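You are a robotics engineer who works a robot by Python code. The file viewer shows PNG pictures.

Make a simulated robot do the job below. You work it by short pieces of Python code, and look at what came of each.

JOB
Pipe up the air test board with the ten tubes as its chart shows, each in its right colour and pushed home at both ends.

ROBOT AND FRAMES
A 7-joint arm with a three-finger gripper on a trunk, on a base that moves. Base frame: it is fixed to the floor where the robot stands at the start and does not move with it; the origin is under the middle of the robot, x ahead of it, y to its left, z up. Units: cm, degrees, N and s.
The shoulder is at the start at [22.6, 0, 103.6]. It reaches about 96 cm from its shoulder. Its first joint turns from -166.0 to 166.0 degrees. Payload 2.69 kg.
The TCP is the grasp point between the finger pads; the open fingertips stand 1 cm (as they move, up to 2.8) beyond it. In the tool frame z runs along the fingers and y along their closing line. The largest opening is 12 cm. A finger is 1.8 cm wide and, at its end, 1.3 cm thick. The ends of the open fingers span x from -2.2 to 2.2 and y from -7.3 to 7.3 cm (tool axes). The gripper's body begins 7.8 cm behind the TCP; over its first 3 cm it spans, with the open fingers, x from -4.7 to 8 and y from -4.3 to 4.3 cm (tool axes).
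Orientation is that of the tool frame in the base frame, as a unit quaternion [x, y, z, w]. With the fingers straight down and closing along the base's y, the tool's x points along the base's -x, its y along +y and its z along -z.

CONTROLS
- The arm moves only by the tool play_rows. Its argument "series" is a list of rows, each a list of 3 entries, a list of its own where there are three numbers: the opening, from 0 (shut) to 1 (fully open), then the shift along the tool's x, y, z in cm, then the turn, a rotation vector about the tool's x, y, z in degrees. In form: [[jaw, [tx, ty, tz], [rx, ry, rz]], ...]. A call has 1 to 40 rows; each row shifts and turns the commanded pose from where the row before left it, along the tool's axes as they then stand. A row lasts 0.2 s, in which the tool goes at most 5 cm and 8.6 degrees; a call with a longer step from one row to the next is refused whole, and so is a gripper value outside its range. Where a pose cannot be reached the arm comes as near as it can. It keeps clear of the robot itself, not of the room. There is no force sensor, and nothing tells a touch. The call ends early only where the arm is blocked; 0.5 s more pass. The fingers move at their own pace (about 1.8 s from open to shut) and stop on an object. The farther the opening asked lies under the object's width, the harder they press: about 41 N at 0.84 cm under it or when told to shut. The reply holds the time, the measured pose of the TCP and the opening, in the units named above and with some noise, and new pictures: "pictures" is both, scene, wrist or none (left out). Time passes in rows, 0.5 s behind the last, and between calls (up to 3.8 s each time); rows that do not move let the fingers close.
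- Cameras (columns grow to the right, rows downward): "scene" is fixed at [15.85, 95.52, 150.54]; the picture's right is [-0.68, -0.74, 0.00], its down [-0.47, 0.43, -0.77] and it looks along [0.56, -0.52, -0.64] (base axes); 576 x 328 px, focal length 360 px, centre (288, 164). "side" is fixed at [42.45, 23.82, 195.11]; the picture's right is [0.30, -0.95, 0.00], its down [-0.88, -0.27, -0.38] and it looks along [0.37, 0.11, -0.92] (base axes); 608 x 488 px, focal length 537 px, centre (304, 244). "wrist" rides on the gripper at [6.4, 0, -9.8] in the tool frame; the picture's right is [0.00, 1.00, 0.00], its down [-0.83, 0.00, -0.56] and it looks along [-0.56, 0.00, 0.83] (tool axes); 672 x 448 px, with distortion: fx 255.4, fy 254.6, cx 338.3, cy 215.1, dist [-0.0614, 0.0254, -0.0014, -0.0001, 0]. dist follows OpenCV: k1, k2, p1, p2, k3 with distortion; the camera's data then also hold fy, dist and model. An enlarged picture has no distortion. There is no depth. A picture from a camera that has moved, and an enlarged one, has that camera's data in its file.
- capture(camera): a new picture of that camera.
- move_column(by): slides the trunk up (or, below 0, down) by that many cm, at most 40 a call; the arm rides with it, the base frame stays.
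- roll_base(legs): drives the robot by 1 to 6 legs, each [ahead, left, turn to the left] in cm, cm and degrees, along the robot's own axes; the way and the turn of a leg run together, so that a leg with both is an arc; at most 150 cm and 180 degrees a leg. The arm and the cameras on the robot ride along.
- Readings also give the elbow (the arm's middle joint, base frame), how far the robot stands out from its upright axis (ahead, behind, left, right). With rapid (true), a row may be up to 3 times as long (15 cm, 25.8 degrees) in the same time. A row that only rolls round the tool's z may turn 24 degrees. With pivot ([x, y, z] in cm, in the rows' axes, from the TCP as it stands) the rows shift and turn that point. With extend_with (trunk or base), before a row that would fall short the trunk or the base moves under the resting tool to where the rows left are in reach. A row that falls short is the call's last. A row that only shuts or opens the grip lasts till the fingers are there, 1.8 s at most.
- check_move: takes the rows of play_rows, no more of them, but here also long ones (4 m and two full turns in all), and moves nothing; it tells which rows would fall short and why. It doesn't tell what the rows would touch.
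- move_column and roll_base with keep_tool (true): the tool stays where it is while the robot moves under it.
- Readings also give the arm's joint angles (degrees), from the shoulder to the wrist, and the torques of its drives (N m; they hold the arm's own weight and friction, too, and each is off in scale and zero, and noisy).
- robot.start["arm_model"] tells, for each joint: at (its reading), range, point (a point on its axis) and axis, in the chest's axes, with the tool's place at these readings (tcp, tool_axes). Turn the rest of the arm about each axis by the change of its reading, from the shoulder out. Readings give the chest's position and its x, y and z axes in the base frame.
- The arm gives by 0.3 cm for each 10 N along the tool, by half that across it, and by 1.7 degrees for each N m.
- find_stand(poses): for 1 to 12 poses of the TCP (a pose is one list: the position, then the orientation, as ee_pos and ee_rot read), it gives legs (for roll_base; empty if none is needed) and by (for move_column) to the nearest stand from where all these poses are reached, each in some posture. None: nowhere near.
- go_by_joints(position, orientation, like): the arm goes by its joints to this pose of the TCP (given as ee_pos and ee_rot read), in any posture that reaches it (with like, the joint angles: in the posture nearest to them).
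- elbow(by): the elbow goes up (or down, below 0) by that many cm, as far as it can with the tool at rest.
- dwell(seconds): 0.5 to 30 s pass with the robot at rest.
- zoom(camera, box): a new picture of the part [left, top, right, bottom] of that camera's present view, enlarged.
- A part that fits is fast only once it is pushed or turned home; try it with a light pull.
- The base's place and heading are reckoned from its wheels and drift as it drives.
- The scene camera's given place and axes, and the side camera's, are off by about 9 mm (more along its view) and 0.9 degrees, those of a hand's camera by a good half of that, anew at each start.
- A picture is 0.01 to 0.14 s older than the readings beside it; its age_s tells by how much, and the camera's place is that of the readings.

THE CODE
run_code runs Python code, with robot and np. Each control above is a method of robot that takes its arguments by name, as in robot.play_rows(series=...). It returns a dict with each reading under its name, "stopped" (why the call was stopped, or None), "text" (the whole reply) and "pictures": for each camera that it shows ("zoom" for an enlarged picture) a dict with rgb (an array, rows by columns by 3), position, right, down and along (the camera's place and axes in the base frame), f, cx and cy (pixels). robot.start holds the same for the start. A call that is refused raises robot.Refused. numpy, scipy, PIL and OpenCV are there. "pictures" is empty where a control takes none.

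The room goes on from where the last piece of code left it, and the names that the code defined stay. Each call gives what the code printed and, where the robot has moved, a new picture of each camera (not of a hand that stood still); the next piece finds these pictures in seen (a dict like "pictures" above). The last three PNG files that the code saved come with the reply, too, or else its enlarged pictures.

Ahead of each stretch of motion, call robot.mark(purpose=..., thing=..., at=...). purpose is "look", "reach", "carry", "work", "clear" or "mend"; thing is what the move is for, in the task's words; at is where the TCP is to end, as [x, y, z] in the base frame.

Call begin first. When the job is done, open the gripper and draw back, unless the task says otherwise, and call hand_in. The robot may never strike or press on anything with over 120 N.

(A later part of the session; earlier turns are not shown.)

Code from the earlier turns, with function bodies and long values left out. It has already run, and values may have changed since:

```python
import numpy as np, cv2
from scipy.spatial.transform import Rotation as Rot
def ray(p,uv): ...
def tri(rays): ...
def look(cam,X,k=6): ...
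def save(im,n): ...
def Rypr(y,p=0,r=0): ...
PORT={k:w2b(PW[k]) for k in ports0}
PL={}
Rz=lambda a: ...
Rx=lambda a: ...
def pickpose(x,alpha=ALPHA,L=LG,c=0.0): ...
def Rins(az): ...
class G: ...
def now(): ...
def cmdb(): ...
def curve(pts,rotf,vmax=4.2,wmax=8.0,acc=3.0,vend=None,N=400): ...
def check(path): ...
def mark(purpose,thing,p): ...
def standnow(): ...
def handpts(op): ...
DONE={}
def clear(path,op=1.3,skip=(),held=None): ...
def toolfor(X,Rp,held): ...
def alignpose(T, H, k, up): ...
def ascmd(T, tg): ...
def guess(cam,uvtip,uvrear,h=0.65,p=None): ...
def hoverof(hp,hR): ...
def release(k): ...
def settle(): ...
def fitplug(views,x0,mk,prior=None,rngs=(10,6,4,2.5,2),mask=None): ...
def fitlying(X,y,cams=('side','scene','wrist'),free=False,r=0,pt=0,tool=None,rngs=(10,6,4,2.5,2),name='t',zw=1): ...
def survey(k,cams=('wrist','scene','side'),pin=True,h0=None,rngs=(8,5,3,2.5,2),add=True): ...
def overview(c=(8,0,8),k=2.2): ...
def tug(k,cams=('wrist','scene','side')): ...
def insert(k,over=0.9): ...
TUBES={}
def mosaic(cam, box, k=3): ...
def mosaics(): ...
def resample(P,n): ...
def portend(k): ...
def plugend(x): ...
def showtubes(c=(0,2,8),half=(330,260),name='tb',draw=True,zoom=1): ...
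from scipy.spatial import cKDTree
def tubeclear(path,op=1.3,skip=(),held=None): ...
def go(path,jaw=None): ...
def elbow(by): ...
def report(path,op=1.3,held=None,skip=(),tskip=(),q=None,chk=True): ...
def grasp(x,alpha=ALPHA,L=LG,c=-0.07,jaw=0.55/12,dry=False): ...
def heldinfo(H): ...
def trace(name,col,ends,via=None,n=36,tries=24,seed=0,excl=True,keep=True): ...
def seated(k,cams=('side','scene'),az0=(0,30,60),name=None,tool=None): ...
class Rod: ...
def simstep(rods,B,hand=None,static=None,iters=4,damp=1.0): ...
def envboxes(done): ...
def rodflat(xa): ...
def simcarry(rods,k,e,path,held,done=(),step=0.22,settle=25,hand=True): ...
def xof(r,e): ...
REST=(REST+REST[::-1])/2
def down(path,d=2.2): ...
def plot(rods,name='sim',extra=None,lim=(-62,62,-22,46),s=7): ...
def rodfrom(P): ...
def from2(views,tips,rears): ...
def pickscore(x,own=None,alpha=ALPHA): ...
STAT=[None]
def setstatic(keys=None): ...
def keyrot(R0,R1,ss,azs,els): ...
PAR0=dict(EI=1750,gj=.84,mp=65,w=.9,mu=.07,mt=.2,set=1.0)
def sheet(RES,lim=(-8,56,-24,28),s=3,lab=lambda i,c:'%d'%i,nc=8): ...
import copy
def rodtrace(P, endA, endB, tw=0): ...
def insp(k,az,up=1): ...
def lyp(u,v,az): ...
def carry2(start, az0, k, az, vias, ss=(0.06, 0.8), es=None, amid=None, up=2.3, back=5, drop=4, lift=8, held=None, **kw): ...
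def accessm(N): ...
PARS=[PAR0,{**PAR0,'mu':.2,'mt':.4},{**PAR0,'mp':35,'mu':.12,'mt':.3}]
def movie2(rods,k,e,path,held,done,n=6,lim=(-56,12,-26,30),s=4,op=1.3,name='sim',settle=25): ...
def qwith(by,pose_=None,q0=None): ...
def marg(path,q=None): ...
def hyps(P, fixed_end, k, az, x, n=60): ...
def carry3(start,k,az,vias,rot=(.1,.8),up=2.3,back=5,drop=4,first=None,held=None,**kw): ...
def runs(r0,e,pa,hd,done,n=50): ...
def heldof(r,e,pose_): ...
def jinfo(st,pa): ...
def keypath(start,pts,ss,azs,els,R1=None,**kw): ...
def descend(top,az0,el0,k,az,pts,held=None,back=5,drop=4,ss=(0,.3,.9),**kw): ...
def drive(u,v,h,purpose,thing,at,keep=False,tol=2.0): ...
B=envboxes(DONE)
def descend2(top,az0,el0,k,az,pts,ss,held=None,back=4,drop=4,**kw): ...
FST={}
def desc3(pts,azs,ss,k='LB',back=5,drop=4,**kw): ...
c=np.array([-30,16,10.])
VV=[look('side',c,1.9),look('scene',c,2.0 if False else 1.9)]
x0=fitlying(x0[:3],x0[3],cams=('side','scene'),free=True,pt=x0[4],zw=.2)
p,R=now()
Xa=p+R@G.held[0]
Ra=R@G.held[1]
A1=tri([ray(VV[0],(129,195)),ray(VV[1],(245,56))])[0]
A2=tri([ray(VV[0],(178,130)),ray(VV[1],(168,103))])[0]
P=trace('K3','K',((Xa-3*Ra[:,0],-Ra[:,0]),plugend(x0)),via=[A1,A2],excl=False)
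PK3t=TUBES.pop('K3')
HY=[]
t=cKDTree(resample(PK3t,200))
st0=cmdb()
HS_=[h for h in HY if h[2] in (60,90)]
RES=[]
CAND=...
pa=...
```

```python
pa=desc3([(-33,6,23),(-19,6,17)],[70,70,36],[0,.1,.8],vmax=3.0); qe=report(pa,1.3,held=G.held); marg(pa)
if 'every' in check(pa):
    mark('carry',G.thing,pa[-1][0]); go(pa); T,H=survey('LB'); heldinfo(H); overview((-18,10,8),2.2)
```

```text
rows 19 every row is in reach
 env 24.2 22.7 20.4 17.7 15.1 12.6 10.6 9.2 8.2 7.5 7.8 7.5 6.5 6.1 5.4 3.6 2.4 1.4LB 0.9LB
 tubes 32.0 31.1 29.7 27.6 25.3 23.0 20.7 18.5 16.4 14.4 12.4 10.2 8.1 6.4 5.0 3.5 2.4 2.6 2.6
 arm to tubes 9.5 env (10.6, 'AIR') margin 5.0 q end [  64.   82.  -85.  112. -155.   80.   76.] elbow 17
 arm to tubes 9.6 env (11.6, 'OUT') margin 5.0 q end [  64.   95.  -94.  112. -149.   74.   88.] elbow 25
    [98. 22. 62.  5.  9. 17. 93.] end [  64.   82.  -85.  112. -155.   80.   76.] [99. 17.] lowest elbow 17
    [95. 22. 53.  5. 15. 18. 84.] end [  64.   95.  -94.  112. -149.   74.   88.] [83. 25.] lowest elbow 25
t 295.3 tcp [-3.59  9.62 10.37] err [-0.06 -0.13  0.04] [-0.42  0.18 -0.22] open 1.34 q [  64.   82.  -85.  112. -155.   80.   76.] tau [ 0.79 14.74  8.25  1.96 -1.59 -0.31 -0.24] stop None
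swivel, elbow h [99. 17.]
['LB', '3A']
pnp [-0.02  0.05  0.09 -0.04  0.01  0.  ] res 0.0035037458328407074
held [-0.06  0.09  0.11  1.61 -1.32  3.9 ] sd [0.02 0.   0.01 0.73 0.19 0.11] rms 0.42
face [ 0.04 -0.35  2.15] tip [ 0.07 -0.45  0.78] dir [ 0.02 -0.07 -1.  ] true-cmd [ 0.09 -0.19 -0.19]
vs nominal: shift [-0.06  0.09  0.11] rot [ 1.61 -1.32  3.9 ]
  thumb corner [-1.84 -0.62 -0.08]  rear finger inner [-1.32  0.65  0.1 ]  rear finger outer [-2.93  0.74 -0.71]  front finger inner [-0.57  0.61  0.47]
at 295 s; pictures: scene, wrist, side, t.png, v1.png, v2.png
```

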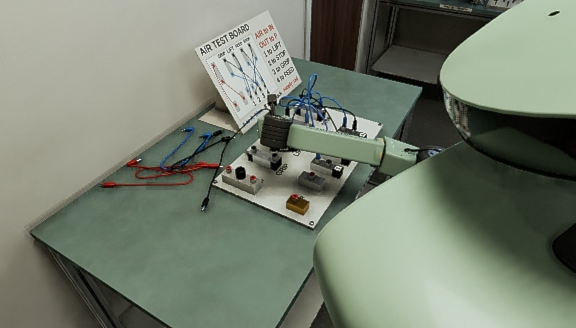

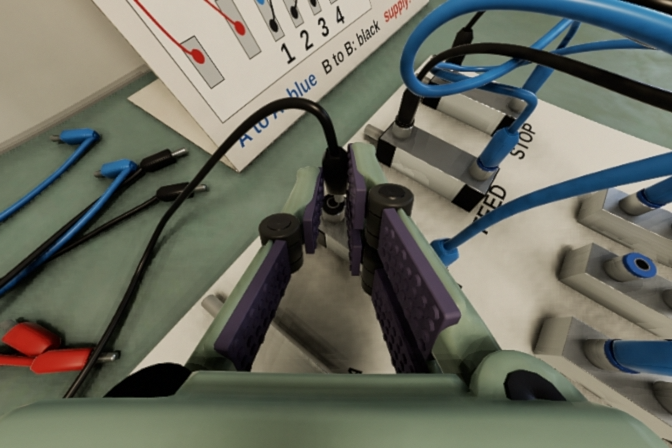

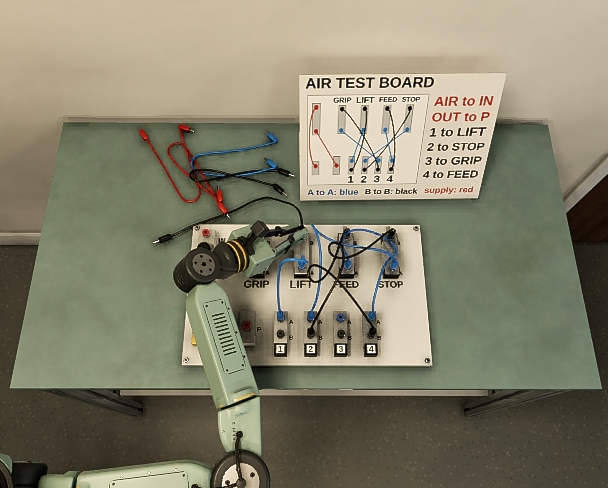

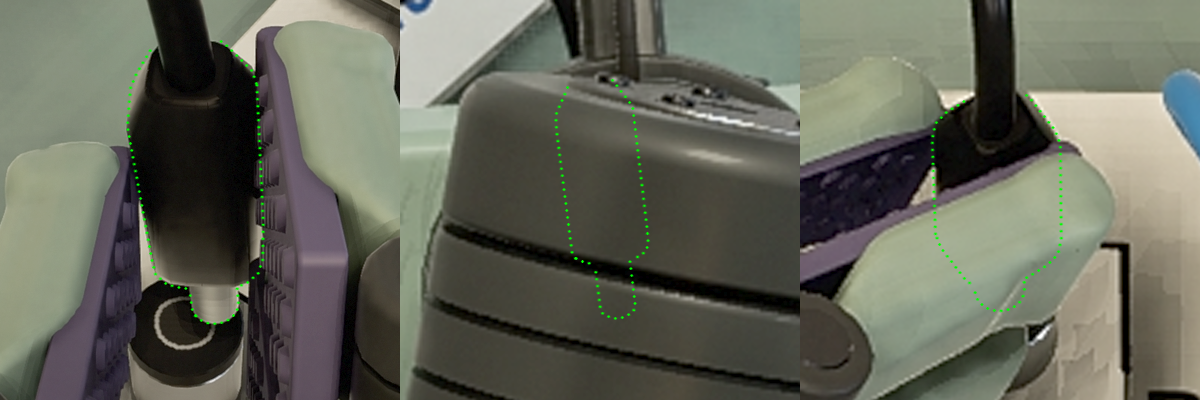

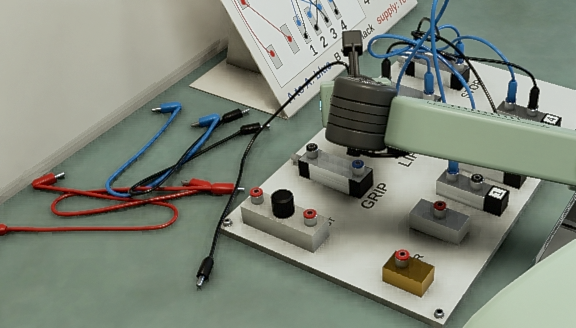

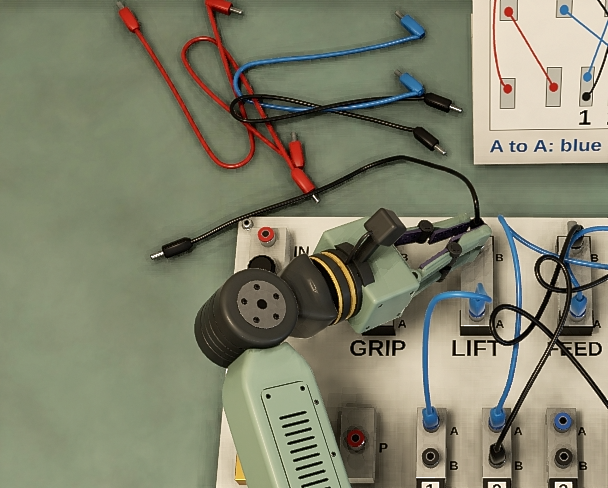

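```python
T,H=survey('LB',cams=('wrist','side'),add=False); heldinfo(H)
al=alignpose(T,H,'LB',0); print(clear([al],1.3,skip=('LB',)),tubeclear([al],1.3)); marg([ascmd(T,al)])
```

```text
['LB', '3A']
pnp [-0.02  0.05  0.09 -0.05  0.01  0.01] res 0.0035948093619132576
held [-0.06  0.09  0.11  1.31 -1.32  3.91] sd [0.02 0.   0.01 0.72 0.18 0.11] rms 0.42
face [ 0.04 -0.35  2.16] tip [ 0.07 -0.45  0.78] dir [ 0.02 -0.07 -1.  ] true-cmd [ 0.09 -0.19 -0.19]
vs nominal: shift [-0.06  0.09  0.11] rot [ 1.31 -1.32  3.91]
  thumb corner [-1.84 -0.62 -0.09]  rear finger inner [-1.32  0.65  0.1 ]  rear finger outer [-2.93  0.74 -0.71]  front finger inner [-0.57  0.61  0.48]
[(0.39, 'c-1')] [(2.1, 'B1')]
    [99. 45. 59. 34.  3. 39. 92.] end [  65.   79.  -88.  113. -161.   76.   80.] [100.  15.] lowest elbow 15
    [99. 43. 57. 34.  4. 40. 89.] end [  65.   81.  -90.  113. -160.   75.   83.] [98. 16.] lowest elbow 16
at 295 s; pictures: t.png
```

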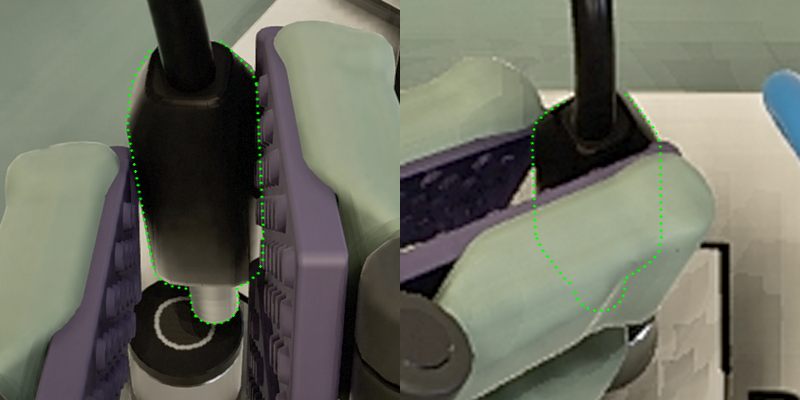

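```python
elbow(11); T,H=survey('LB',cams=('wrist','side')); al=alignpose(T,H,'LB',0); marg([ascmd(T,al)])
if insert('LB'): f=tug('LB',cams=('wrist','side')); print('face',f)
```

```text
t 296.5 tcp [-3.55  9.69 10.23] err [-0.02 -0.05 -0.1 ] [-0.42  0.18 -0.22] open 1.34 q [  63.  101.  -98.  112. -146.   71.   93.] tau [ 0.16 15.28  8.78 -0.48 -1.49  0.34 -0.27] stop None
swivel, elbow h [76. 28.]
['LB', '3A']
pnp [ 0.01  0.   -0.05  0.05  0.    0.  ] res 0.0017119196302700897
held [-0.07  0.09  0.12  1.17 -1.26  3.91] sd [0.02 0.   0.01 0.72 0.19 0.11] rms 0.42
face [ 0.04 -0.28  2.13] tip [ 0.07 -0.38  0.76] dir [ 0.02 -0.07 -1.  ] true-cmd [ 0.09 -0.13 -0.22]
    [100.  26.  47.  34.  11.  46.  74.] end [  64.   98. -100.  113. -153.   69.   98.] [78. 26.] lowest elbow 26
    [101.  24.  45.  34.  12.  47.  71.] end [  63.  100. -102.  113. -152.   68.  101.] [75. 28.] lowest elbow 28
stage1 face 0.8 F [ 1.61 -0.34  4.3 ]
stage2 face 0.12 F [ 1.6   0.5  10.77]
pull F [ 0.41  0.58 -9.41] face by reading 0.21
[]
held [ 0.18 -0.09 -0.16 -0.01  0.16 -1.97] sd [0.02 0.01 0.01 0.78 0.41 0.2 ] rms 0.54
face [-0.02  0.21 -0.25] tip [-0.06  0.24 -1.63] dir [-0.03  0.02 -1.  ] true-cmd [ 0.02 -0.06 -0.55]
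face -0.2499887098335769
at 301 s; pictures: scene, wrist, side, t.png
```

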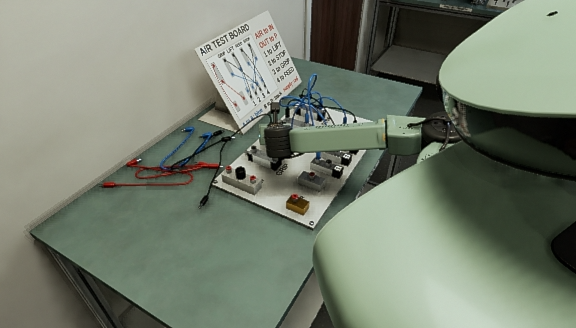

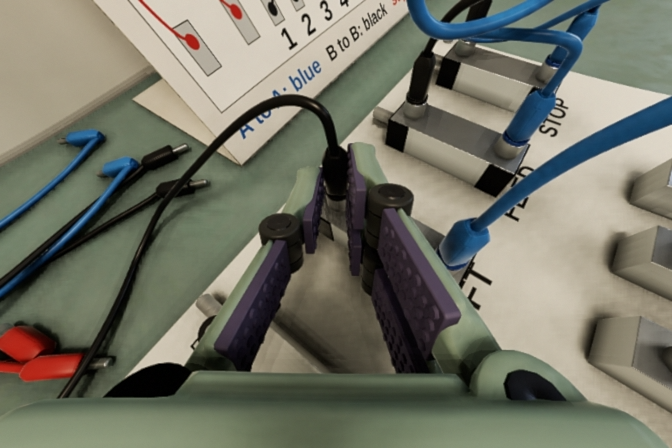

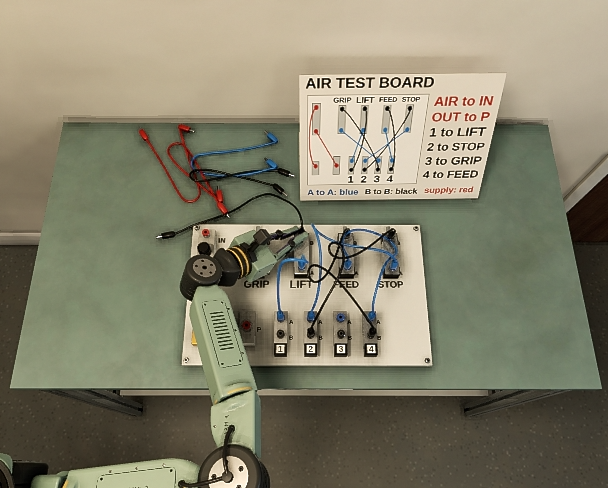

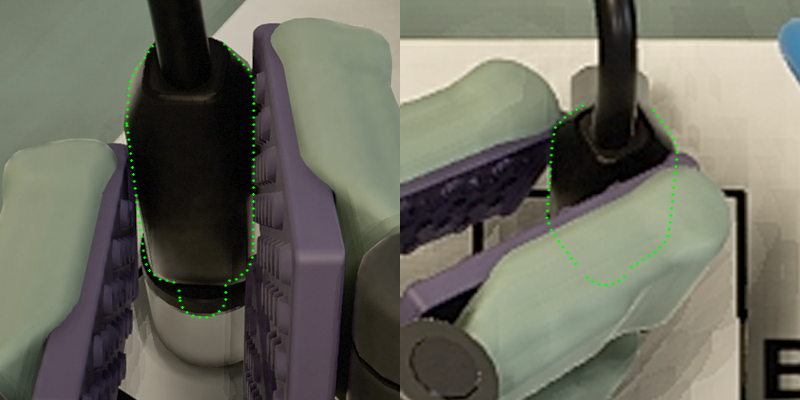

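```python
DONE['LB']='K3a'
X,y=guess('side',(156,237),(175,234)); print(X,y)
bb=None
for r_ in (-25,0,25):
    xx=fitlying(X,y,cams=('side','scene'),free=True,pt=4,r=r_,zw=2,name='t%d'%r_)
    if bb is None or fitplug.rms<bb[0]: bb=(fitplug.rms,xx)
x=bb[1]; mosaics(); P=trace('K3','K',(portend('LB'),plugend(x)),via=[(-1.5,14,11.5),(-5,18,10),(-10,19,6),(-18,18,2.5),(-25,16,1.2)]); print(P.round(0)[::3]); print(pickscore(x,P))
```

```text
length 4.32
[-33.04  13.26   0.65] -169.85809796466648
plug [ -33.     13.15    0.76 -165.93   -2.71   -5.57] hand off [0. 0. 0.] sd [0.01 0.01 0.03 0.43 0.82 0.83] rms 0.35
plug [ -33.01   13.2     0.66 -167.3    -0.09   -5.2 ] hand off [0. 0. 0.] sd [0.01 0.01 0.02 0.34 0.62 0.85] rms 0.3
plug [ -33.01   13.2     0.66 -167.29   -0.12   -4.96] hand off [0. 0. 0.] sd [0.01 0.01 0.02 0.35 0.62 0.84] rms 0.33
K3 cost [2.25] top [-1.65 13.18 11.51]
[[ -1.  11.   9.]
 [ -2.  13.  12.]
 [ -3.  16.  10.]
 [ -4.  19.   7.]
 [ -6.  21.   5.]
 [ -8.  23.   3.]
 [-11.  23.   1.]
 [-15.  22.   0.]
 [-18.  20.   0.]
 [-21.  18.   1.]
 [-24.  17.   1.]
 [-28.  15.   1.]]
((2.57, 'knob'), (1.1, 'K3'), 0)
at 301 s; pictures: t-25.png, t0.png, t25.png
```

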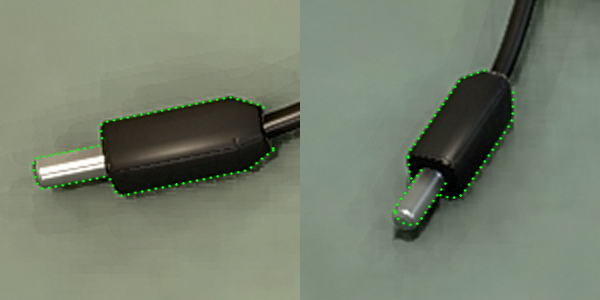

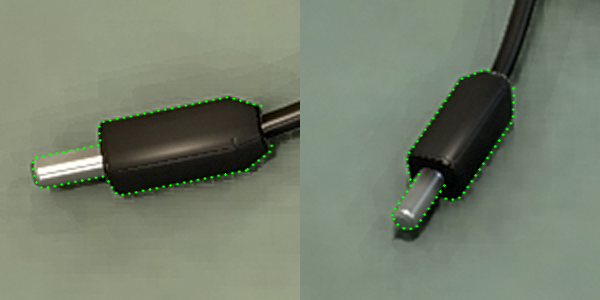

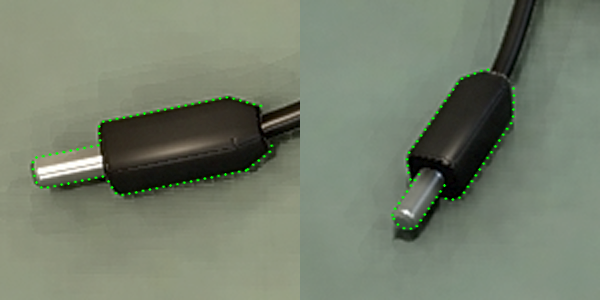

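```python
showtubes((-14,16,4),half=(380,260))
x[4]=0; x[5]=0; hp,hR=pickpose(x); hov=hoverof(hp,hR); p,R=cmdb()
path=curve([p,p-R[:,2]*4+[0,0,.5],p-R[:,2]*11+[0,0,4],(-25,9,18),hov-hR[:,2]*4,hov],keyrot(R,hR,[0,.15,.55,.92],[36,36,28,x[3]+180],[28,28,75,118]),vmax=3.8)
qe=report(path,2.7); marg(path+[(hp,hR)])
```

```text
rows 20 every row is in reach
 env 0.5LB 1.5LB 2.9 5.0 5.9 6.6 7.3 8.2 7.6 7.1 6.8 6.4 5.8 4.5 3.0 2.4 3.1 3.4 3.2 2.7
 tubes 1.0K3 1.8K3 3.1 3.7 4.6 5.9 7.3 8.9 10.6 12.5 14.3 13.4 12.1 10.6 9.1 7.6 6.1 4.3 2.7 2.2
 arm to tubes 8.0 env (9.7, 'AIR') margin 11.0 q end [ 34.  91. -83.  71. -64.  98.  90.] elbow 23
 arm to tubes 8.3 env (9.7, 'AIR') margin 11.0 q end [ 34.  97. -92.  71. -55.  92.  87.] elbow 26
    [97. 16. 48. 23. 11. 13. 74.] end [ 34.  89. -84.  72. -65.  96.  90.] [96. 21.] lowest elbow 21
    [97. 23. 48. 23. 11. 11. 75.] end [ 34.  96. -95.  72. -55.  89.  86.] [82. 25.] lowest elbow 25
at 301 s; pictures: scene, wrist, side, tb.png
```

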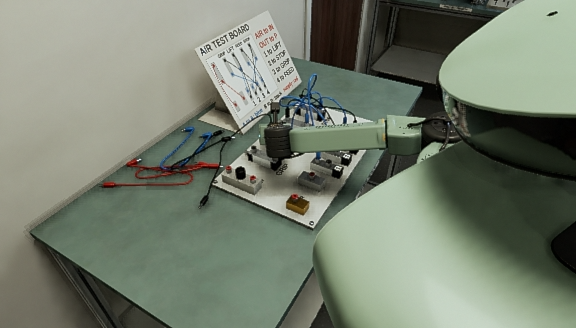

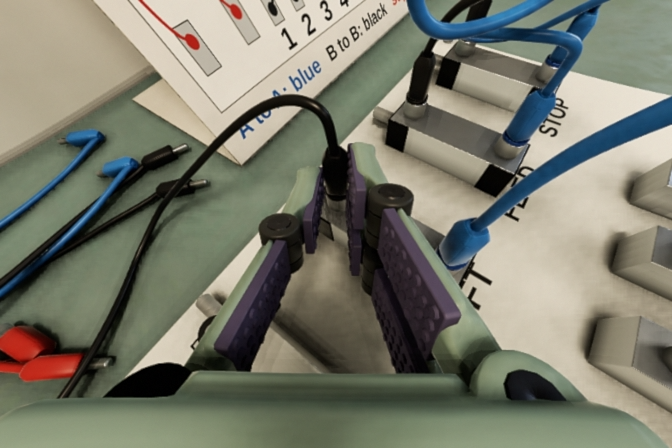

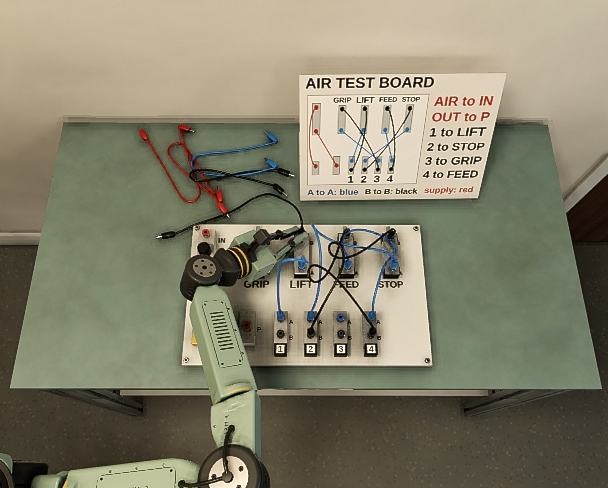

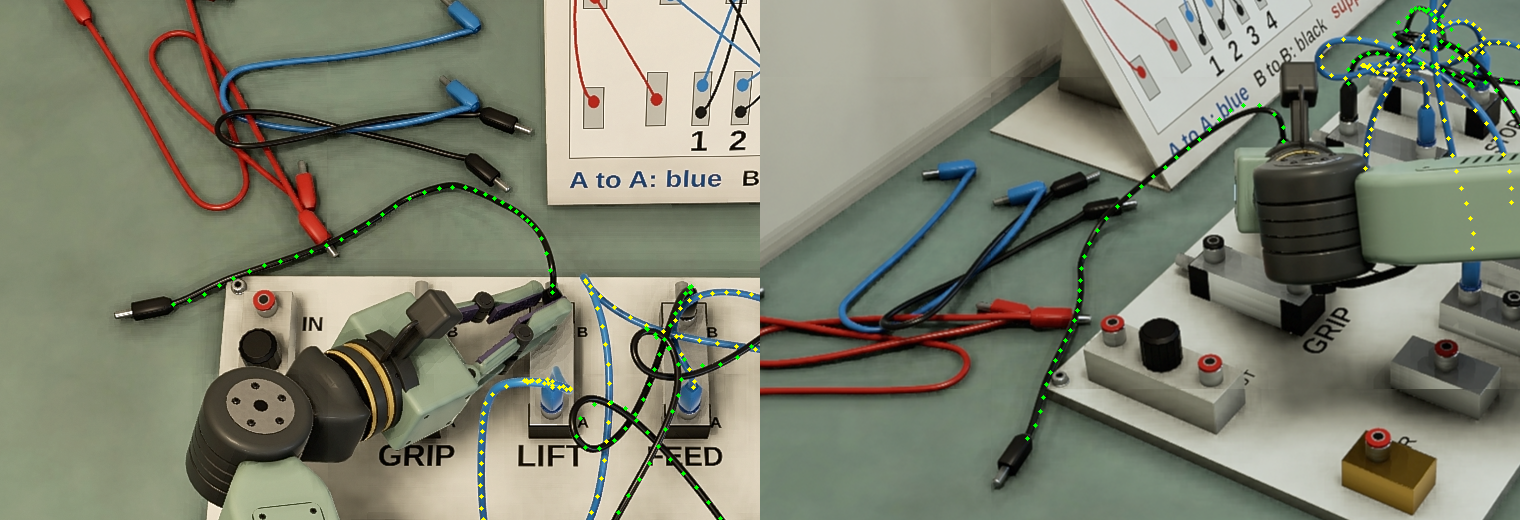

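```python
release('LB'); G.thing='black tube, plug for valve 1 B'; mark('reach',G.thing,hov); go(path)
T=settle(); x=fitlying(x[:3],x[3],tool=T,cams=('wrist','scene'),free=True,zw=3); save(seated('LB'),'s')
```

```text
t 307.4 tcp [-30.04  13.76   6.36] err [ 0.1  -0.09  0.18] [-0.02  0.07  0.02] open 2.71 q [ 34.  91. -84.  70. -62.  97.  90.] tau [ 0.16 19.66  8.12  0.98  1.12  0.34 -0.15] stop None
swivel, elbow h [94. 23.]
pnp [-0.16  0.12 -0.02 -0.01 -0.01 -0.02] res 0.004152591823833273
plug [ -33.02   13.2     0.67 -167.1    -0.58    0.92] hand off [ 0.03 -0.02 -0.  ] sd [0.02 0.02 0.03 0.14 0.28 0.68] rms 0.34
LB face 0.02 az 36 rms 0.53
at 307 s; pictures: scene, wrist, side, t.png, s.png
```

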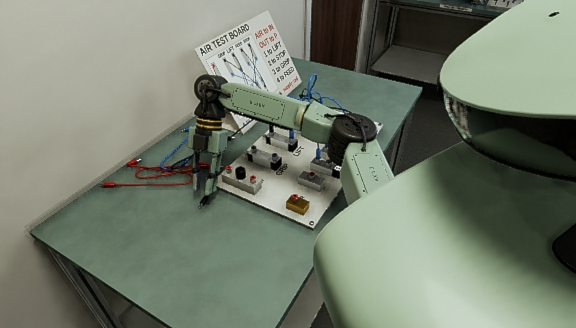

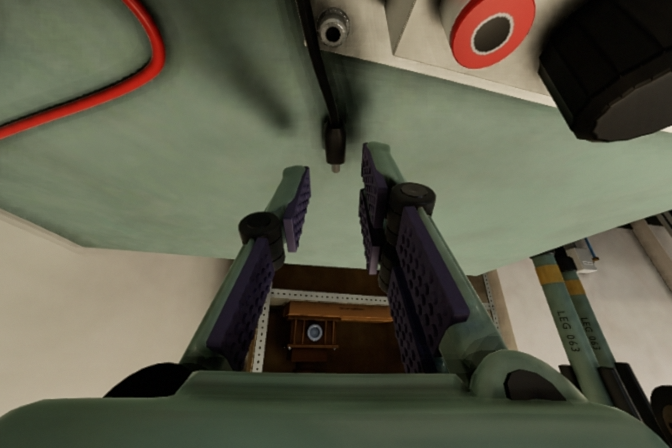

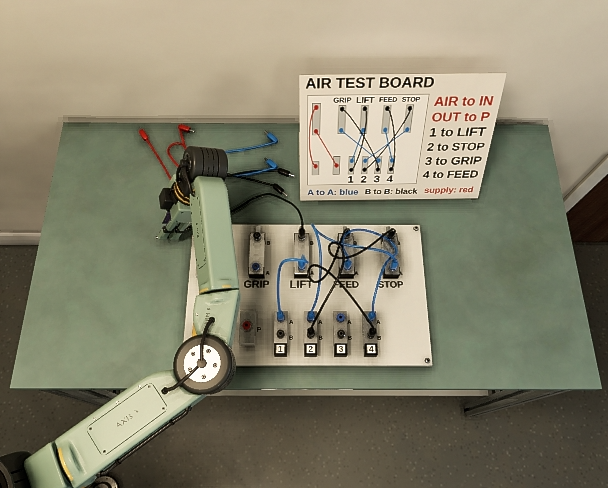

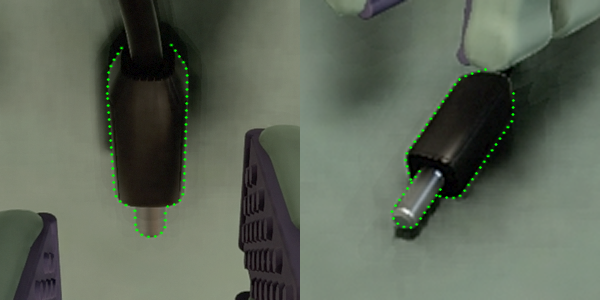

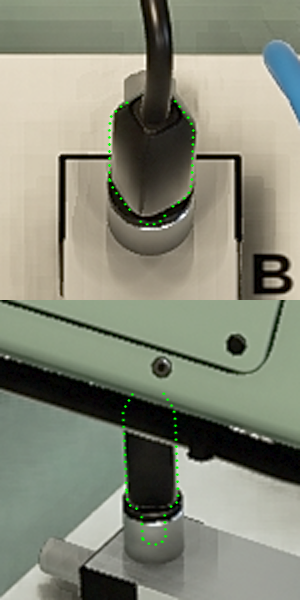

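```python
x[4]=0; x[5]=0; xK3b=x.copy(); grasp(x); st0=cmdb()
import types
def setrod(P,endA,endB,blend=0,ra=0):
    # rod on a trace whose rest shape is the traced one (blend 0) or the natural U (blend 1)
    r,a=rodtrace(P,(endA[0],endA[1]@Rx(ra)),endB,0); roll=round(a/90)*90
    r,a=rodtrace(P,(endA[0],endA[1]@Rx(ra)),(endB[0],endB[1]@Rx(-roll)),0)
    if blend<1:
        cur=Rot.from_matrix(np.transpose(r.R[:-1],(0,2,1))@r.R[1:]).as_rotvec(); nat=Rot.from_matrix(r.rest).as_rotvec(); r.rest=Rot.from_rotvec(cur*(1-blend)+nat*blend).as_matrix()
    return r
setstatic(['B3','K2','K1','B2']); B=envboxes(DONE); t=cKDTree(resample(TUBES['K3'],200)); MOD=[]
for bl in (0,.3,.6,1):
    r=setrod(TUBES['K3'],(PORT['LB'],Rins(36)),(x[:3],Rypr(*x[3:])),bl,75)
    for i in range(80): simstep([r],B,static=STAT[0],iters=4)
    print(bl,t.query(r.nodes()[1:-1])[0].mean().round(2)); MOD.append(r)
rb=rodfrom(TUBES['B1'])
for i in range(60): simstep([rb],B,static=STAT[0],iters=4)
print('B1',cKDTree(resample(TUBES['B1'],200)).query(rb.nodes()[1:-1])[0].mean())
```

```text
t 309.9 tcp [-30.6   13.86   3.7 ] err [0.24 0.06 0.3 ] [-0.17  0.22  0.18] open 1.3 q [ 34.  89. -85.  71. -64.  95.  89.] tau [ 0.1  18.21  6.99  1.08  0.79  0.2  -0.22] stop None
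Traceback (most recent call last):
  File "code192", line 13, in <module>
    r=setrod(TUBES['K3'],(PORT['LB'],Rins(36)),(x[:3],Rypr(*x[3:])),bl,75)
  File "code192", line 9, in setrod
    cur=Rot.from_matrix(np.transpose(r.R[:-1],(0,2,1))@r.R[1:]).as_rotvec(); nat=Rot.from_matrix(r.rest).as_rotvec(); r.rest=Rot.from_rotvec(cur*(1-blend)+nat*blend).as_matrix()
                                                                                 ~~~~~~~~~~~~~~~^^^^^^^^
ValueError: Expected `matrix` to have shape (3, 3) or (N, 3, 3), got ()
at 310 s; pictures: scene, wrist, side, g.png
```

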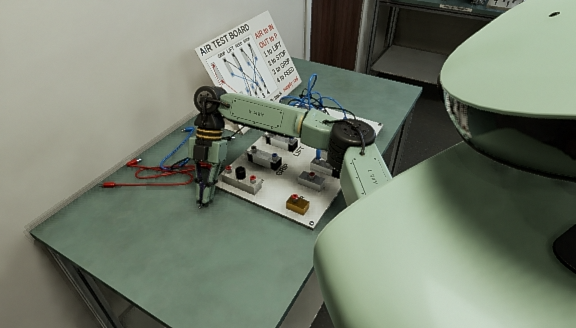

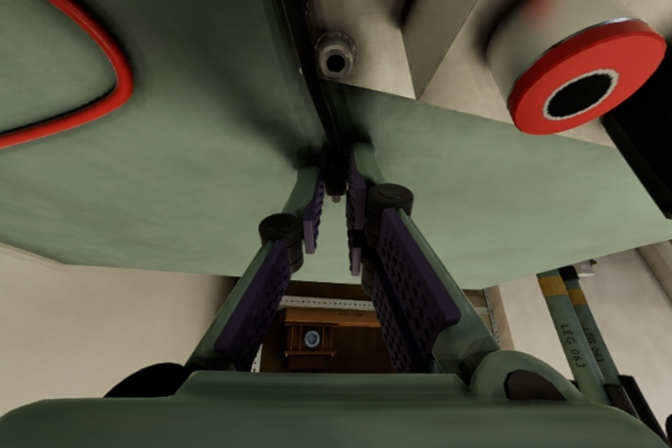

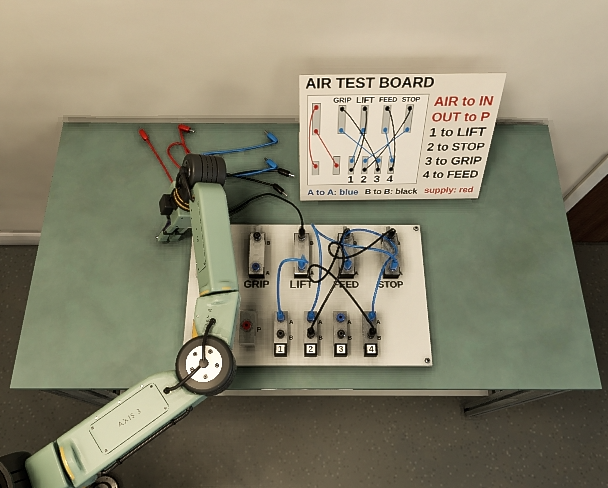

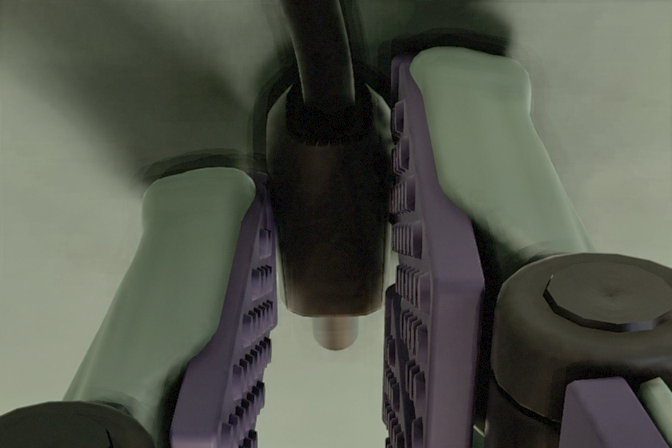

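```python
def setrod(P,endA,endB,blend=0,ra=0):
    r,a=rodtrace(P,(endA[0],endA[1]@Rx(ra)),endB,0); roll=round(a/90)*90
    r,a=rodtrace(P,(endA[0],endA[1]@Rx(ra)),(endB[0],endB[1]@Rx(-roll)),0)
    if blend<1:
        cur=Rot.from_matrix(np.transpose(r.R[:-1],(0,2,1))@r.R[1:]).as_rotvec(); nat=Rot.from_matrix(REST).as_rotvec(); r.rest=Rot.from_rotvec(cur*(1-blend)+nat*blend).as_matrix()
    return r
MOD=[]
for bl in (0,.3,.6,1):
    r=setrod(TUBES['K3'],(PORT['LB'],Rins(36)),(x[:3],Rypr(*x[3:])),bl,75)
    for i in range(80): simstep([r],B,static=STAT[0],iters=4)
    print(bl,t.query(r.nodes()[1:-1])[0].mean().round(2)); MOD.append(r)
rb=rodfrom(TUBES['B1'])
for i in range(60): simstep([rb],B,static=STAT[0],iters=4)
print('B1',cKDTree(resample(TUBES['B1'],200)).query(rb.nodes()[1:-1])[0].mean())
def curv(P):
    P=resample(P,22); T=np.diff(P,axis=0); T/=np.linalg.norm(T,axis=1)[:,None]; return np.degrees(np.arccos(np.clip((T[1:]*T[:-1]).sum(1),-1,1))).round(0)
print(curv(TUBES['K3']),curv(PK3t),curv(TUBES['B1']),curv(TUBES['B2']),np.degrees(np.linalg.norm(Rot.from_matrix(REST).as_rotvec(),axis=1)).round(0),sep='\n')
```

```text
Traceback (most recent call last):
  File "code193", line 10, in <module>
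    r=setrod(TUBES['K3'],(PORT['LB'],Rins(36)),(x[:3],Rypr(*x[3:])),bl,75)
  File "code193", line 6, in setrod
    cur=Rot.from_matrix(np.transpose(r.R[:-1],(0,2,1))@r.R[1:]).as_rotvec(); nat=Rot.from_matrix(REST).as_rotvec(); r.rest=Rot.from_rotvec(cur*(1-blend)+nat*blend).as_matrix()
                                                                                 ~~~~~~~~~~~~~~~^^^^^^
ValueError: Expected `matrix` to have shape (3, 3) or (N, 3, 3), got (23,)
at 310 s; pictures: none, as the robot has not moved
```

```python
print(REST.round(2)); rf=rodflat(PL['B1a']); NAT=Rot.from_matrix(np.transpose(rf.R[:-1],(0,2,1))@rf.R[1:]).as_rotvec(); print(NAT[9:14].round(2))
def setrod(P,endA,endB,blend=0,ra=0):
    r,a=rodtrace(P,(endA[0],endA[1]@Rx(ra)),endB,0); roll=round(a/90)*90
    r,a=rodtrace(P,(endA[0],endA[1]@Rx(ra)),(endB[0],endB[1]@Rx(-roll)),0)
    cur=Rot.from_matrix(np.transpose(r.R[:-1],(0,2,1))@r.R[1:]).as_rotvec(); r.rest=Rot.from_rotvec(cur*(1-blend)+NAT*blend).as_matrix()
    return r
MOD=[]
for bl in (0,.3,.6,1):
    r=setrod(TUBES['K3'],(PORT['LB'],Rins(36)),(x[:3],Rypr(*x[3:])),bl,75)
    for i in range(80): simstep([r],B,static=STAT[0],iters=4)
    print(bl,t.query(r.nodes()[1:-1])[0].mean().round(2)); MOD.append(r)
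rb=rodfrom(TUBES['B1'])
for i in range(60): simstep([rb],B,static=STAT[0],iters=4)
print('B1',cKDTree(resample(TUBES['B1'],200)).query(rb.nodes()[1:-1])[0].mean())
def curv(P):
    P=resample(P,22); T=np.diff(P,axis=0); T/=np.linalg.norm(T,axis=1)[:,None]; return np.degrees(np.arccos(np.clip((T[1:]*T[:-1]).sum(1),-1,1))).round(0)
print(curv(TUBES['K3']),curv(PK3t),curv(TUBES['B1']),curv(TUBES['B2']),sep='\n')
```

```text
[-0.   -0.01 -0.01 -0.01  0.    0.01  0.   -0.    0.05  0.32  0.76  0.95  0.76  0.32  0.05 -0.    0.    0.01  0.   -0.01 -0.01 -0.01 -0.  ]
[[ 0.   -0.    0.32]
 [ 0.    0.    0.76]
 [ 0.   -0.    0.95]
 [-0.   -0.    0.76]
 [ 0.   -0.    0.32]]
0 0.56
0.3 3.22
0.6 5.88
1 7.95
B1 0.14427769260165
[52. 45. 27.  2.  7.  7.  5.  8. 18. 20. 19. 15.  4.  6.  6.  3.  2.  7.  3. 11.]
[63. 38. 16.  5.  3.  4.  3.  3. 16. 23. 23. 18.  7.  1.  2.  1.  1.  3.  3.  7.]
[20.  3. 17. 15.  9.  2.  6. 13. 33. 47. 50. 38. 11.  3.  5.  3.  1.  3.  4. 11.]
[41. 42. 42. 23. 12. 10. 11. 18. 31. 31. 32. 27.  5.  8. 12. 13. 15. 20. 24. 34.]
at 310 s; pictures: none, as the robot has not moved
```

```python
_simstep0=simstep if not hasattr(simstep,'wrapped') else _simstep0
YIELD=[np.radians(20)]
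def simstep(rods,B,hand=None,static=None,iters=4,damp=1.0):
    out=_simstep0(rods,B,hand,static,iters,damp)
    for r in rods:
        if r.rest is None: r.rest=Rot.from_rotvec(NAT).as_matrix()
        d=Rot.from_matrix(np.transpose(r.rest,(0,2,1))@np.transpose(r.R[:-1],(0,2,1))@r.R[1:]).as_rotvec(); d[:,0]=0; m=np.linalg.norm(d,axis=1)
        if m.max()>YIELD[0]: r.rest=r.rest@Rot.from_rotvec(d*(np.maximum(m-YIELD[0],0)/(m+1e-9)*.5)[:,None]).as_matrix()
    return out
simstep.wrapped=True
print(simcarry.__globals__['simstep'] is simstep)
def runs2(rods,e,pa,done,n=50):
    rs=copy.deepcopy(rods); simcarry(rs,0,e,[st0]+down(pa),heldof(rs[0],e,st0),done); B=envboxes(done)
    for i in range(n): simstep(rs,B,static=STAT[0],iters=4)
    return rs
def accessG(rs):
    t=cKDTree(np.vstack([resample(r.nodes(),150) for r in rs])); out={}
    for k,azs in (('GB',(20,50,80)),('GA',(20,50,80)),('3A',(103,))):
        o=[]
        for az in azs:
            d=9
            for up,bk in((0,0),(2.3,0),(4,4)):
                p,R=insp(k,az,up); d=min(d,t.query(handpts(1.3)@R.T+p-Rz(az)[:,0]*bk)[0].min()-.25,t.query(PORT[k]+np.outer([0,2,4,6,8],[0,0,1]))[0].min()-.5)
            o.append(round(float(d)))
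        out[k]=o
    return out
a0=x[3]+180; RES=[]; CAND={}
CAND['low']=carry2(st0,a0,'1B',100,[(-25,6,20),(-12,-10,18)],held=G.held)
CAND['high']=carry2(st0,a0,'1B',100,[(-24,10,32),(-8,-6,36),(-4,-16,26)],held=G.held,lift=10)
CAND['east']=carry2(st0,a0,'1B',105,[(-20,14,36),(6,14,46),(8,-10,38),(0,-18,20)],held=G.held,lift=10)
for nm,pa in CAND.items():
    for r in MOD[:2]:
        rs=runs2([r,rb],'b',pa,DONE); N=rs[0].nodes(); print(nm,len(pa),jinfo(standnow(),pa),'top',N[N[:,2].argmax()].round(0),accessG(rs)); RES.append((nm,rs,None))
ims=[plot(rs,None,extra=[TUBES[k] for k in ('B3','K2','K1','B2')],lim=(-28,22,-20,26),s=5)[:,:250+230] for _,rs,_ in RES]; save(np.vstack([np.hstack(ims[0::2]),np.hstack(ims[1::2])]),'sim')
```

```text
True
low 28 (14, 114) top [-9. -3. 13.] {'GB': [0, 0, 0], 'GA': [0, 0, 0], '3A': [9]}
low 28 (14, 114) top [-13.   5.  19.] {'GB': [2, 1, 0], 'GA': [5, 3, 0], '3A': [9]}
high 34 (7, 114) top [-2. 13. 12.] {'GB': [0, 0, 0], 'GA': [0, 0, 0], '3A': [9]}
high 34 (7, 114) top [-13.   6.  18.] {'GB': [2, 1, 0], 'GA': [4, 3, 0], '3A': [9]}
east 41 (-99, None) top [-10.   7.  20.] {'GB': [5, 3, 0], 'GA': [3, 1, 0], '3A': [9]}
east 41 (-99, None) top [-7.  6. 23.] {'GB': [7, 4, 0], 'GA': [4, 2, 0], '3A': [9]}
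at 310 s; pictures: sim.png
```

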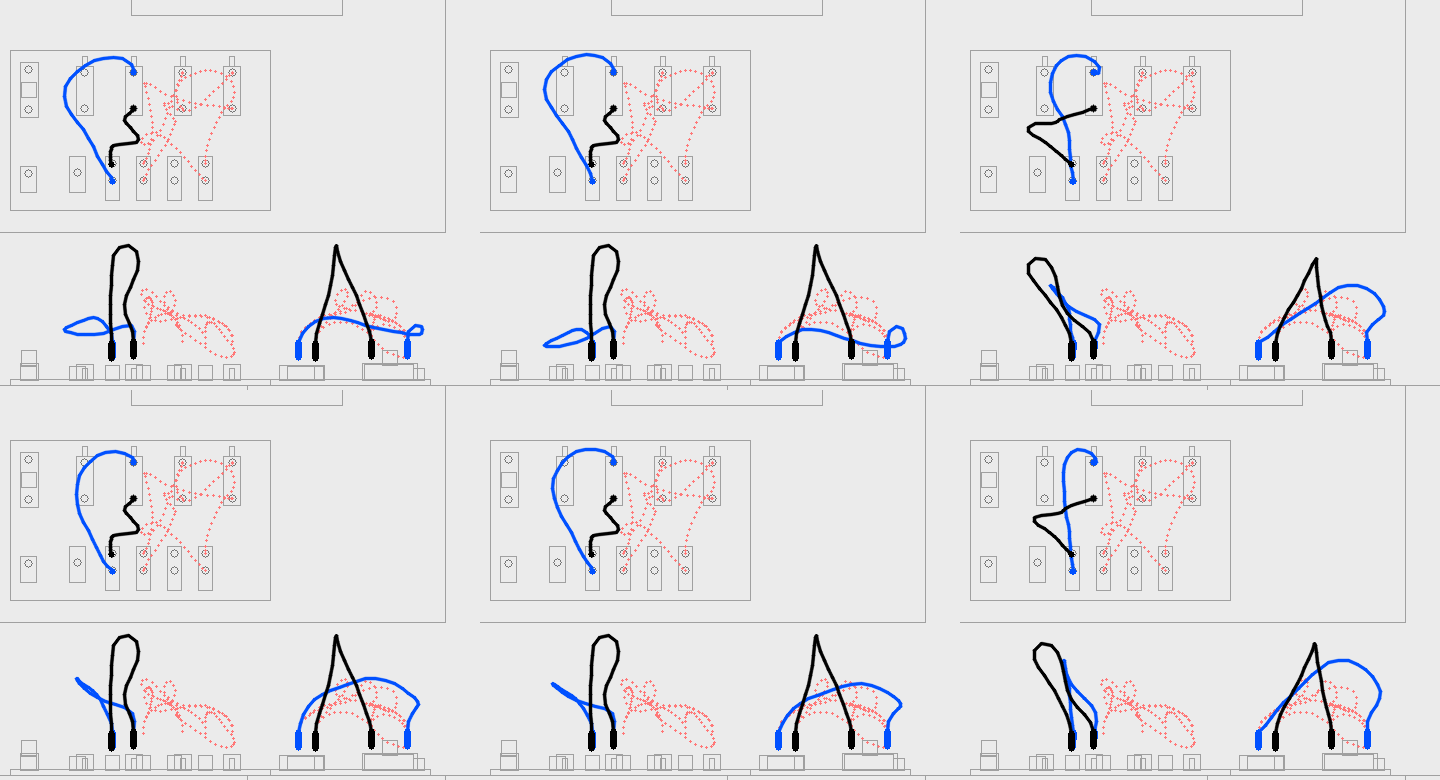

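```python
MOD2=[MOD[0],setrod(TUBES['K3'],(PORT['LB'],Rins(36)),(x[:3],Rypr(*x[3:])),.15,75)]
def maxspan(pa,k,held):
    return max(np.linalg.norm(p+R@(held[0]-3*held[1][:,0])-PORT[k]-[0,0,3]) for p,R in pa)
CAND={}
CAND['up']=carry2(st0,a0,'1B',100,[(-22,10,38),(-10,4,50),(-6,-12,40)],held=G.held,lift=10,ss=(.06,.7),es=(.03,.4))
CAND['south']=carry2(st0,a0,'1B',104,[(-24,6,20),(-10,-14,24),(-2,-30,22)],held=G.held,ss=(.06,.7),es=(.03,.5))
CAND['upsouth']=carry2(st0,a0,'1B',104,[(-22,8,32),(-8,-6,46),(-2,-24,34)],held=G.held,ss=(.06,.7),es=(.03,.4))
CAND['se']=carry2(st0,a0,'1B',110,[(-24,6,20),(-8,-14,24),(12,-26,22)],held=G.held,ss=(.06,.7),es=(.03,.5))
CAND['az130']=carry2(st0,a0,'1B',122,[(-25,6,20),(-12,-10,18)],held=G.held)
CAND['az60']=carry2(st0,a0,'1B',60,[(-25,6,20),(-14,-8,18)],held=G.held)
RES=[]
for nm,pa in CAND.items():
    print(nm,len(pa),jinfo(standnow(),pa),'span',round(maxspan(pa,'LB',G.held),1))
    for r in MOD2:
        rs=runs2([r,rb],'b',pa,DONE); N=rs[0].nodes(); print('    top',N[N[:,2].argmax()].round(0),'west',N[N[:,0].argmin()].round(0),accessG(rs)); RES.append((nm,rs,None))
ims=[plot(rs,None,extra=[TUBES[k] for k in ('B3','K2','K1','B2')],lim=(-28,22,-20,26),s=4)[:,:200] for _,rs,_ in RES]; save(np.vstack([np.hstack(ims[0::2]),np.hstack(ims[1::2])]),'sim')
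```

```text
up 41 (9, 113) span 40.0
    top [-2. 13. 12.] west [-14.   9.   4.] {'GB': [1, 1, 1], 'GA': [0, 0, 0], '3A': [9]}
    top [-2. 13. 12.] west [-14.   9.   6.] {'GB': [0, 0, 1], 'GA': [0, 0, 0], '3A': [9]}
south 35 (7, 121) span 36.3
    top [-2. 13. 12.] west [-16.   8.   9.] {'GB': [0, 0, 0], 'GA': [0, 0, 0], '3A': [9]}
    top [-15.   6.  13.] west [-15.   8.  13.] {'GB': [0, 0, 0], 'GA': [0, 0, 0], '3A': [9]}
upsouth 40 (10, 115) span 39.2
    top [-2. 13. 12.] west [-15.   9.   6.] {'GB': [0, 0, 1], 'GA': [0, 0, 0], '3A': [9]}
    top [-3. 14. 12.] west [-15.   9.   9.] {'GB': [0, 0, 0], 'GA': [0, 0, 0], '3A': [9]}
se 36 (11, 114) span 34.4
    top [-4. 14. 12.] west [-16.   8.  10.] {'GB': [0, 0, 0], 'GA': [0, 0, 0], '3A': [9]}
    top [-15.   7.  14.] west [-15.   7.  14.] {'GB': [0, 0, 0], 'GA': [0, 0, 0], '3A': [9]}
az130 30 (14, 102) span 30.1
    top [-9. -4. 14.] west [-15.   7.  12.] {'GB': [0, 0, 0], 'GA': [0, 0, 0], '3A': [9]}
    top [-14.   4.  17.] west [-14.   6.  17.] {'GB': [0, 0, 0], 'GA': [3, 2, 0], '3A': [9]}
az60 25 (0, 119) span 30.1
    top [-9. -3. 13.] west [-15.   7.   9.] {'GB': [0, 0, 0], 'GA': [0, 0, 0], '3A': [9]}
    top [-10.  -2.  15.] west [-15.   6.  14.] {'GB': [0, 0, 0], 'GA': [1, 1, 0], '3A': [9]}
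at 310 s; pictures: sim.png
```

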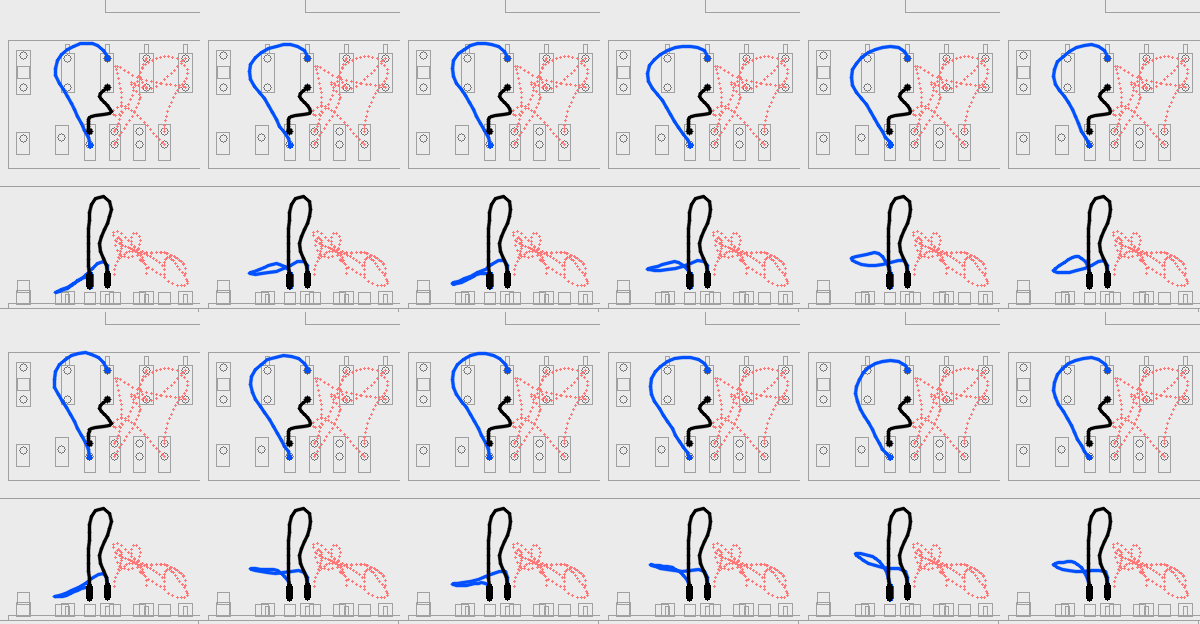

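```python
def kp(pts,ss,azs,els,k='1B',back=4,drop=4,lift=8,**kw):
    gp,gR=toolfor(PORT[k]+[0,0,2.3],Rins(azs[-1]),G.held); a=Rz(azs[-1])[:,0]
    return keypath(st0,[st0[0]+[0,0,lift],*pts,gp-a*back+[0,0,drop],gp+[0,0,1],gp],ss,azs,els,R1=gR,**kw)
CAND={}
CAND['az138']=kp([(-25,6,20),(-12,-12,18)],[0,.05,.5,.85],[a0,a0,80,138],[118,118,45,28])
CAND['e1']=kp([(-20,16,34),(6,16,46),(8,-8,42),(2,-18,24)],[0,.03,.35,.6,.88],[a0,a0,35,60,105],[118,118,28,28,28])
CAND['e2']=kp([(-20,16,34),(6,16,46),(10,-8,42),(6,-18,24)],[0,.03,.35,.6,.88],[a0,a0,35,65,135],[118,118,28,28,28])
CAND['e3']=kp([(-20,18,30),(8,20,40),(20,0,38),(14,-18,28)],[0,.03,.35,.6,.88],[a0,a0,30,60,120],[118,118,28,28,28])
CAND['e4']=kp([(-20,16,34),(2,14,46),(4,-10,42),(2,-24,28)],[0,.03,.35,.6,.88],[a0,a0,35,65,120],[118,118,28,28,28])
RES=[]
for nm,pa in CAND.items():
    print(nm,len(pa),jinfo(standnow(),pa),'span',round(maxspan(pa,'LB',G.held),1),min(tubeclear(pa,1.3,skip=('K3',))),min(clear(pa[3:-3],1.3,held=G.held)))
    for r in MOD2:
        rs=runs2([r,rb],'b',pa,DONE); N=rs[0].nodes(); N2=rs[1].nodes(); print('    top',N[N[:,2].argmax()].round(0),'west',N[N[:,0].argmin()].round(0),'B1',N2[N2[:,2].argmax()].round(0),accessG(rs)); RES.append((nm,rs,None))
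ims=[plot(rs,None,extra=[TUBES[k] for k in ('B3','K2','K1','B2')],lim=(-28,22,-20,26),s=5)[:,:250] for _,rs,_ in RES]; save(np.vstack([np.hstack(ims[0::2]),np.hstack(ims[1::2])]),'sim')
```

```text
az138 30 (15, 105) span 30.1 (1.7, 'B1') (4.15, 'knob')
    top [-10.  -4.  14.] west [-15.   7.  13.] B1 [-2. -3. 28.] {'GB': [0, 0, 0], 'GA': [0, 0, 0], '3A': [9]}
    top [-13.   3.  17.] west [-14.   5.  17.] B1 [-2. -3. 28.] {'GB': [1, 0, 0], 'GA': [3, 2, 0], '3A': [9]}
e1 43 (9, 110) span 36.9 (2.6, 'B1') (4.4, '2B')
    top [-9.  9. 20.] west [-9.  8. 20.] B1 [-12.   1.  26.] {'GB': [6, 4, 0], 'GA': [4, 2, 0], '3A': [9]}
    top [-8.  9. 21.] west [-8.  9. 21.] B1 [-10.   0.  27.] {'GB': [7, 5, 0], 'GA': [5, 3, 0], '3A': [9]}
e2 45 (9, 93) span 37.1 (1.8, 'B1') (2.7, '2B')
    top [-10.   6.  22.] west [-10.   4.  21.] B1 [-14.   3.  24.] {'GB': [4, 0, 0], 'GA': [1, 1, 0], '3A': [9]}
    top [-8.  9. 22.] west [-8.  7. 21.] B1 [-13.   2.  25.] {'GB': [7, 2, 0], 'GA': [2, 1, 0], '3A': [9]}
e3 46 (10, 100) span 35.7 (2.2, 'B1') (2.93, '2B')
    top [-8.  9. 21.] west [-8.  7. 21.] B1 [-12.   1.  26.] {'GB': [8, 4, 0], 'GA': [4, 2, 0], '3A': [9]}
    top [-5.  7. 22.] west [-6.  3. 20.] B1 [-10.   0.  27.] {'GB': [8, 6, 0], 'GA': [6, 3, 1], '3A': [9]}
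e4 44 (9, 109) span 36.9 (2.2, 'B1') (3.84, '2B')
    top [-9.  9. 21.] west [-9.  7. 21.] B1 [-13.   2.  24.] {'GB': [6, 1, 0], 'GA': [1, 1, 0], '3A': [9]}
    top [-8.  9. 21.] west [-8.  9. 21.] B1 [-13.   1.  26.] {'GB': [7, 3, 0], 'GA': [3, 1, 0], '3A': [9]}
at 310 s; pictures: sim.png
```

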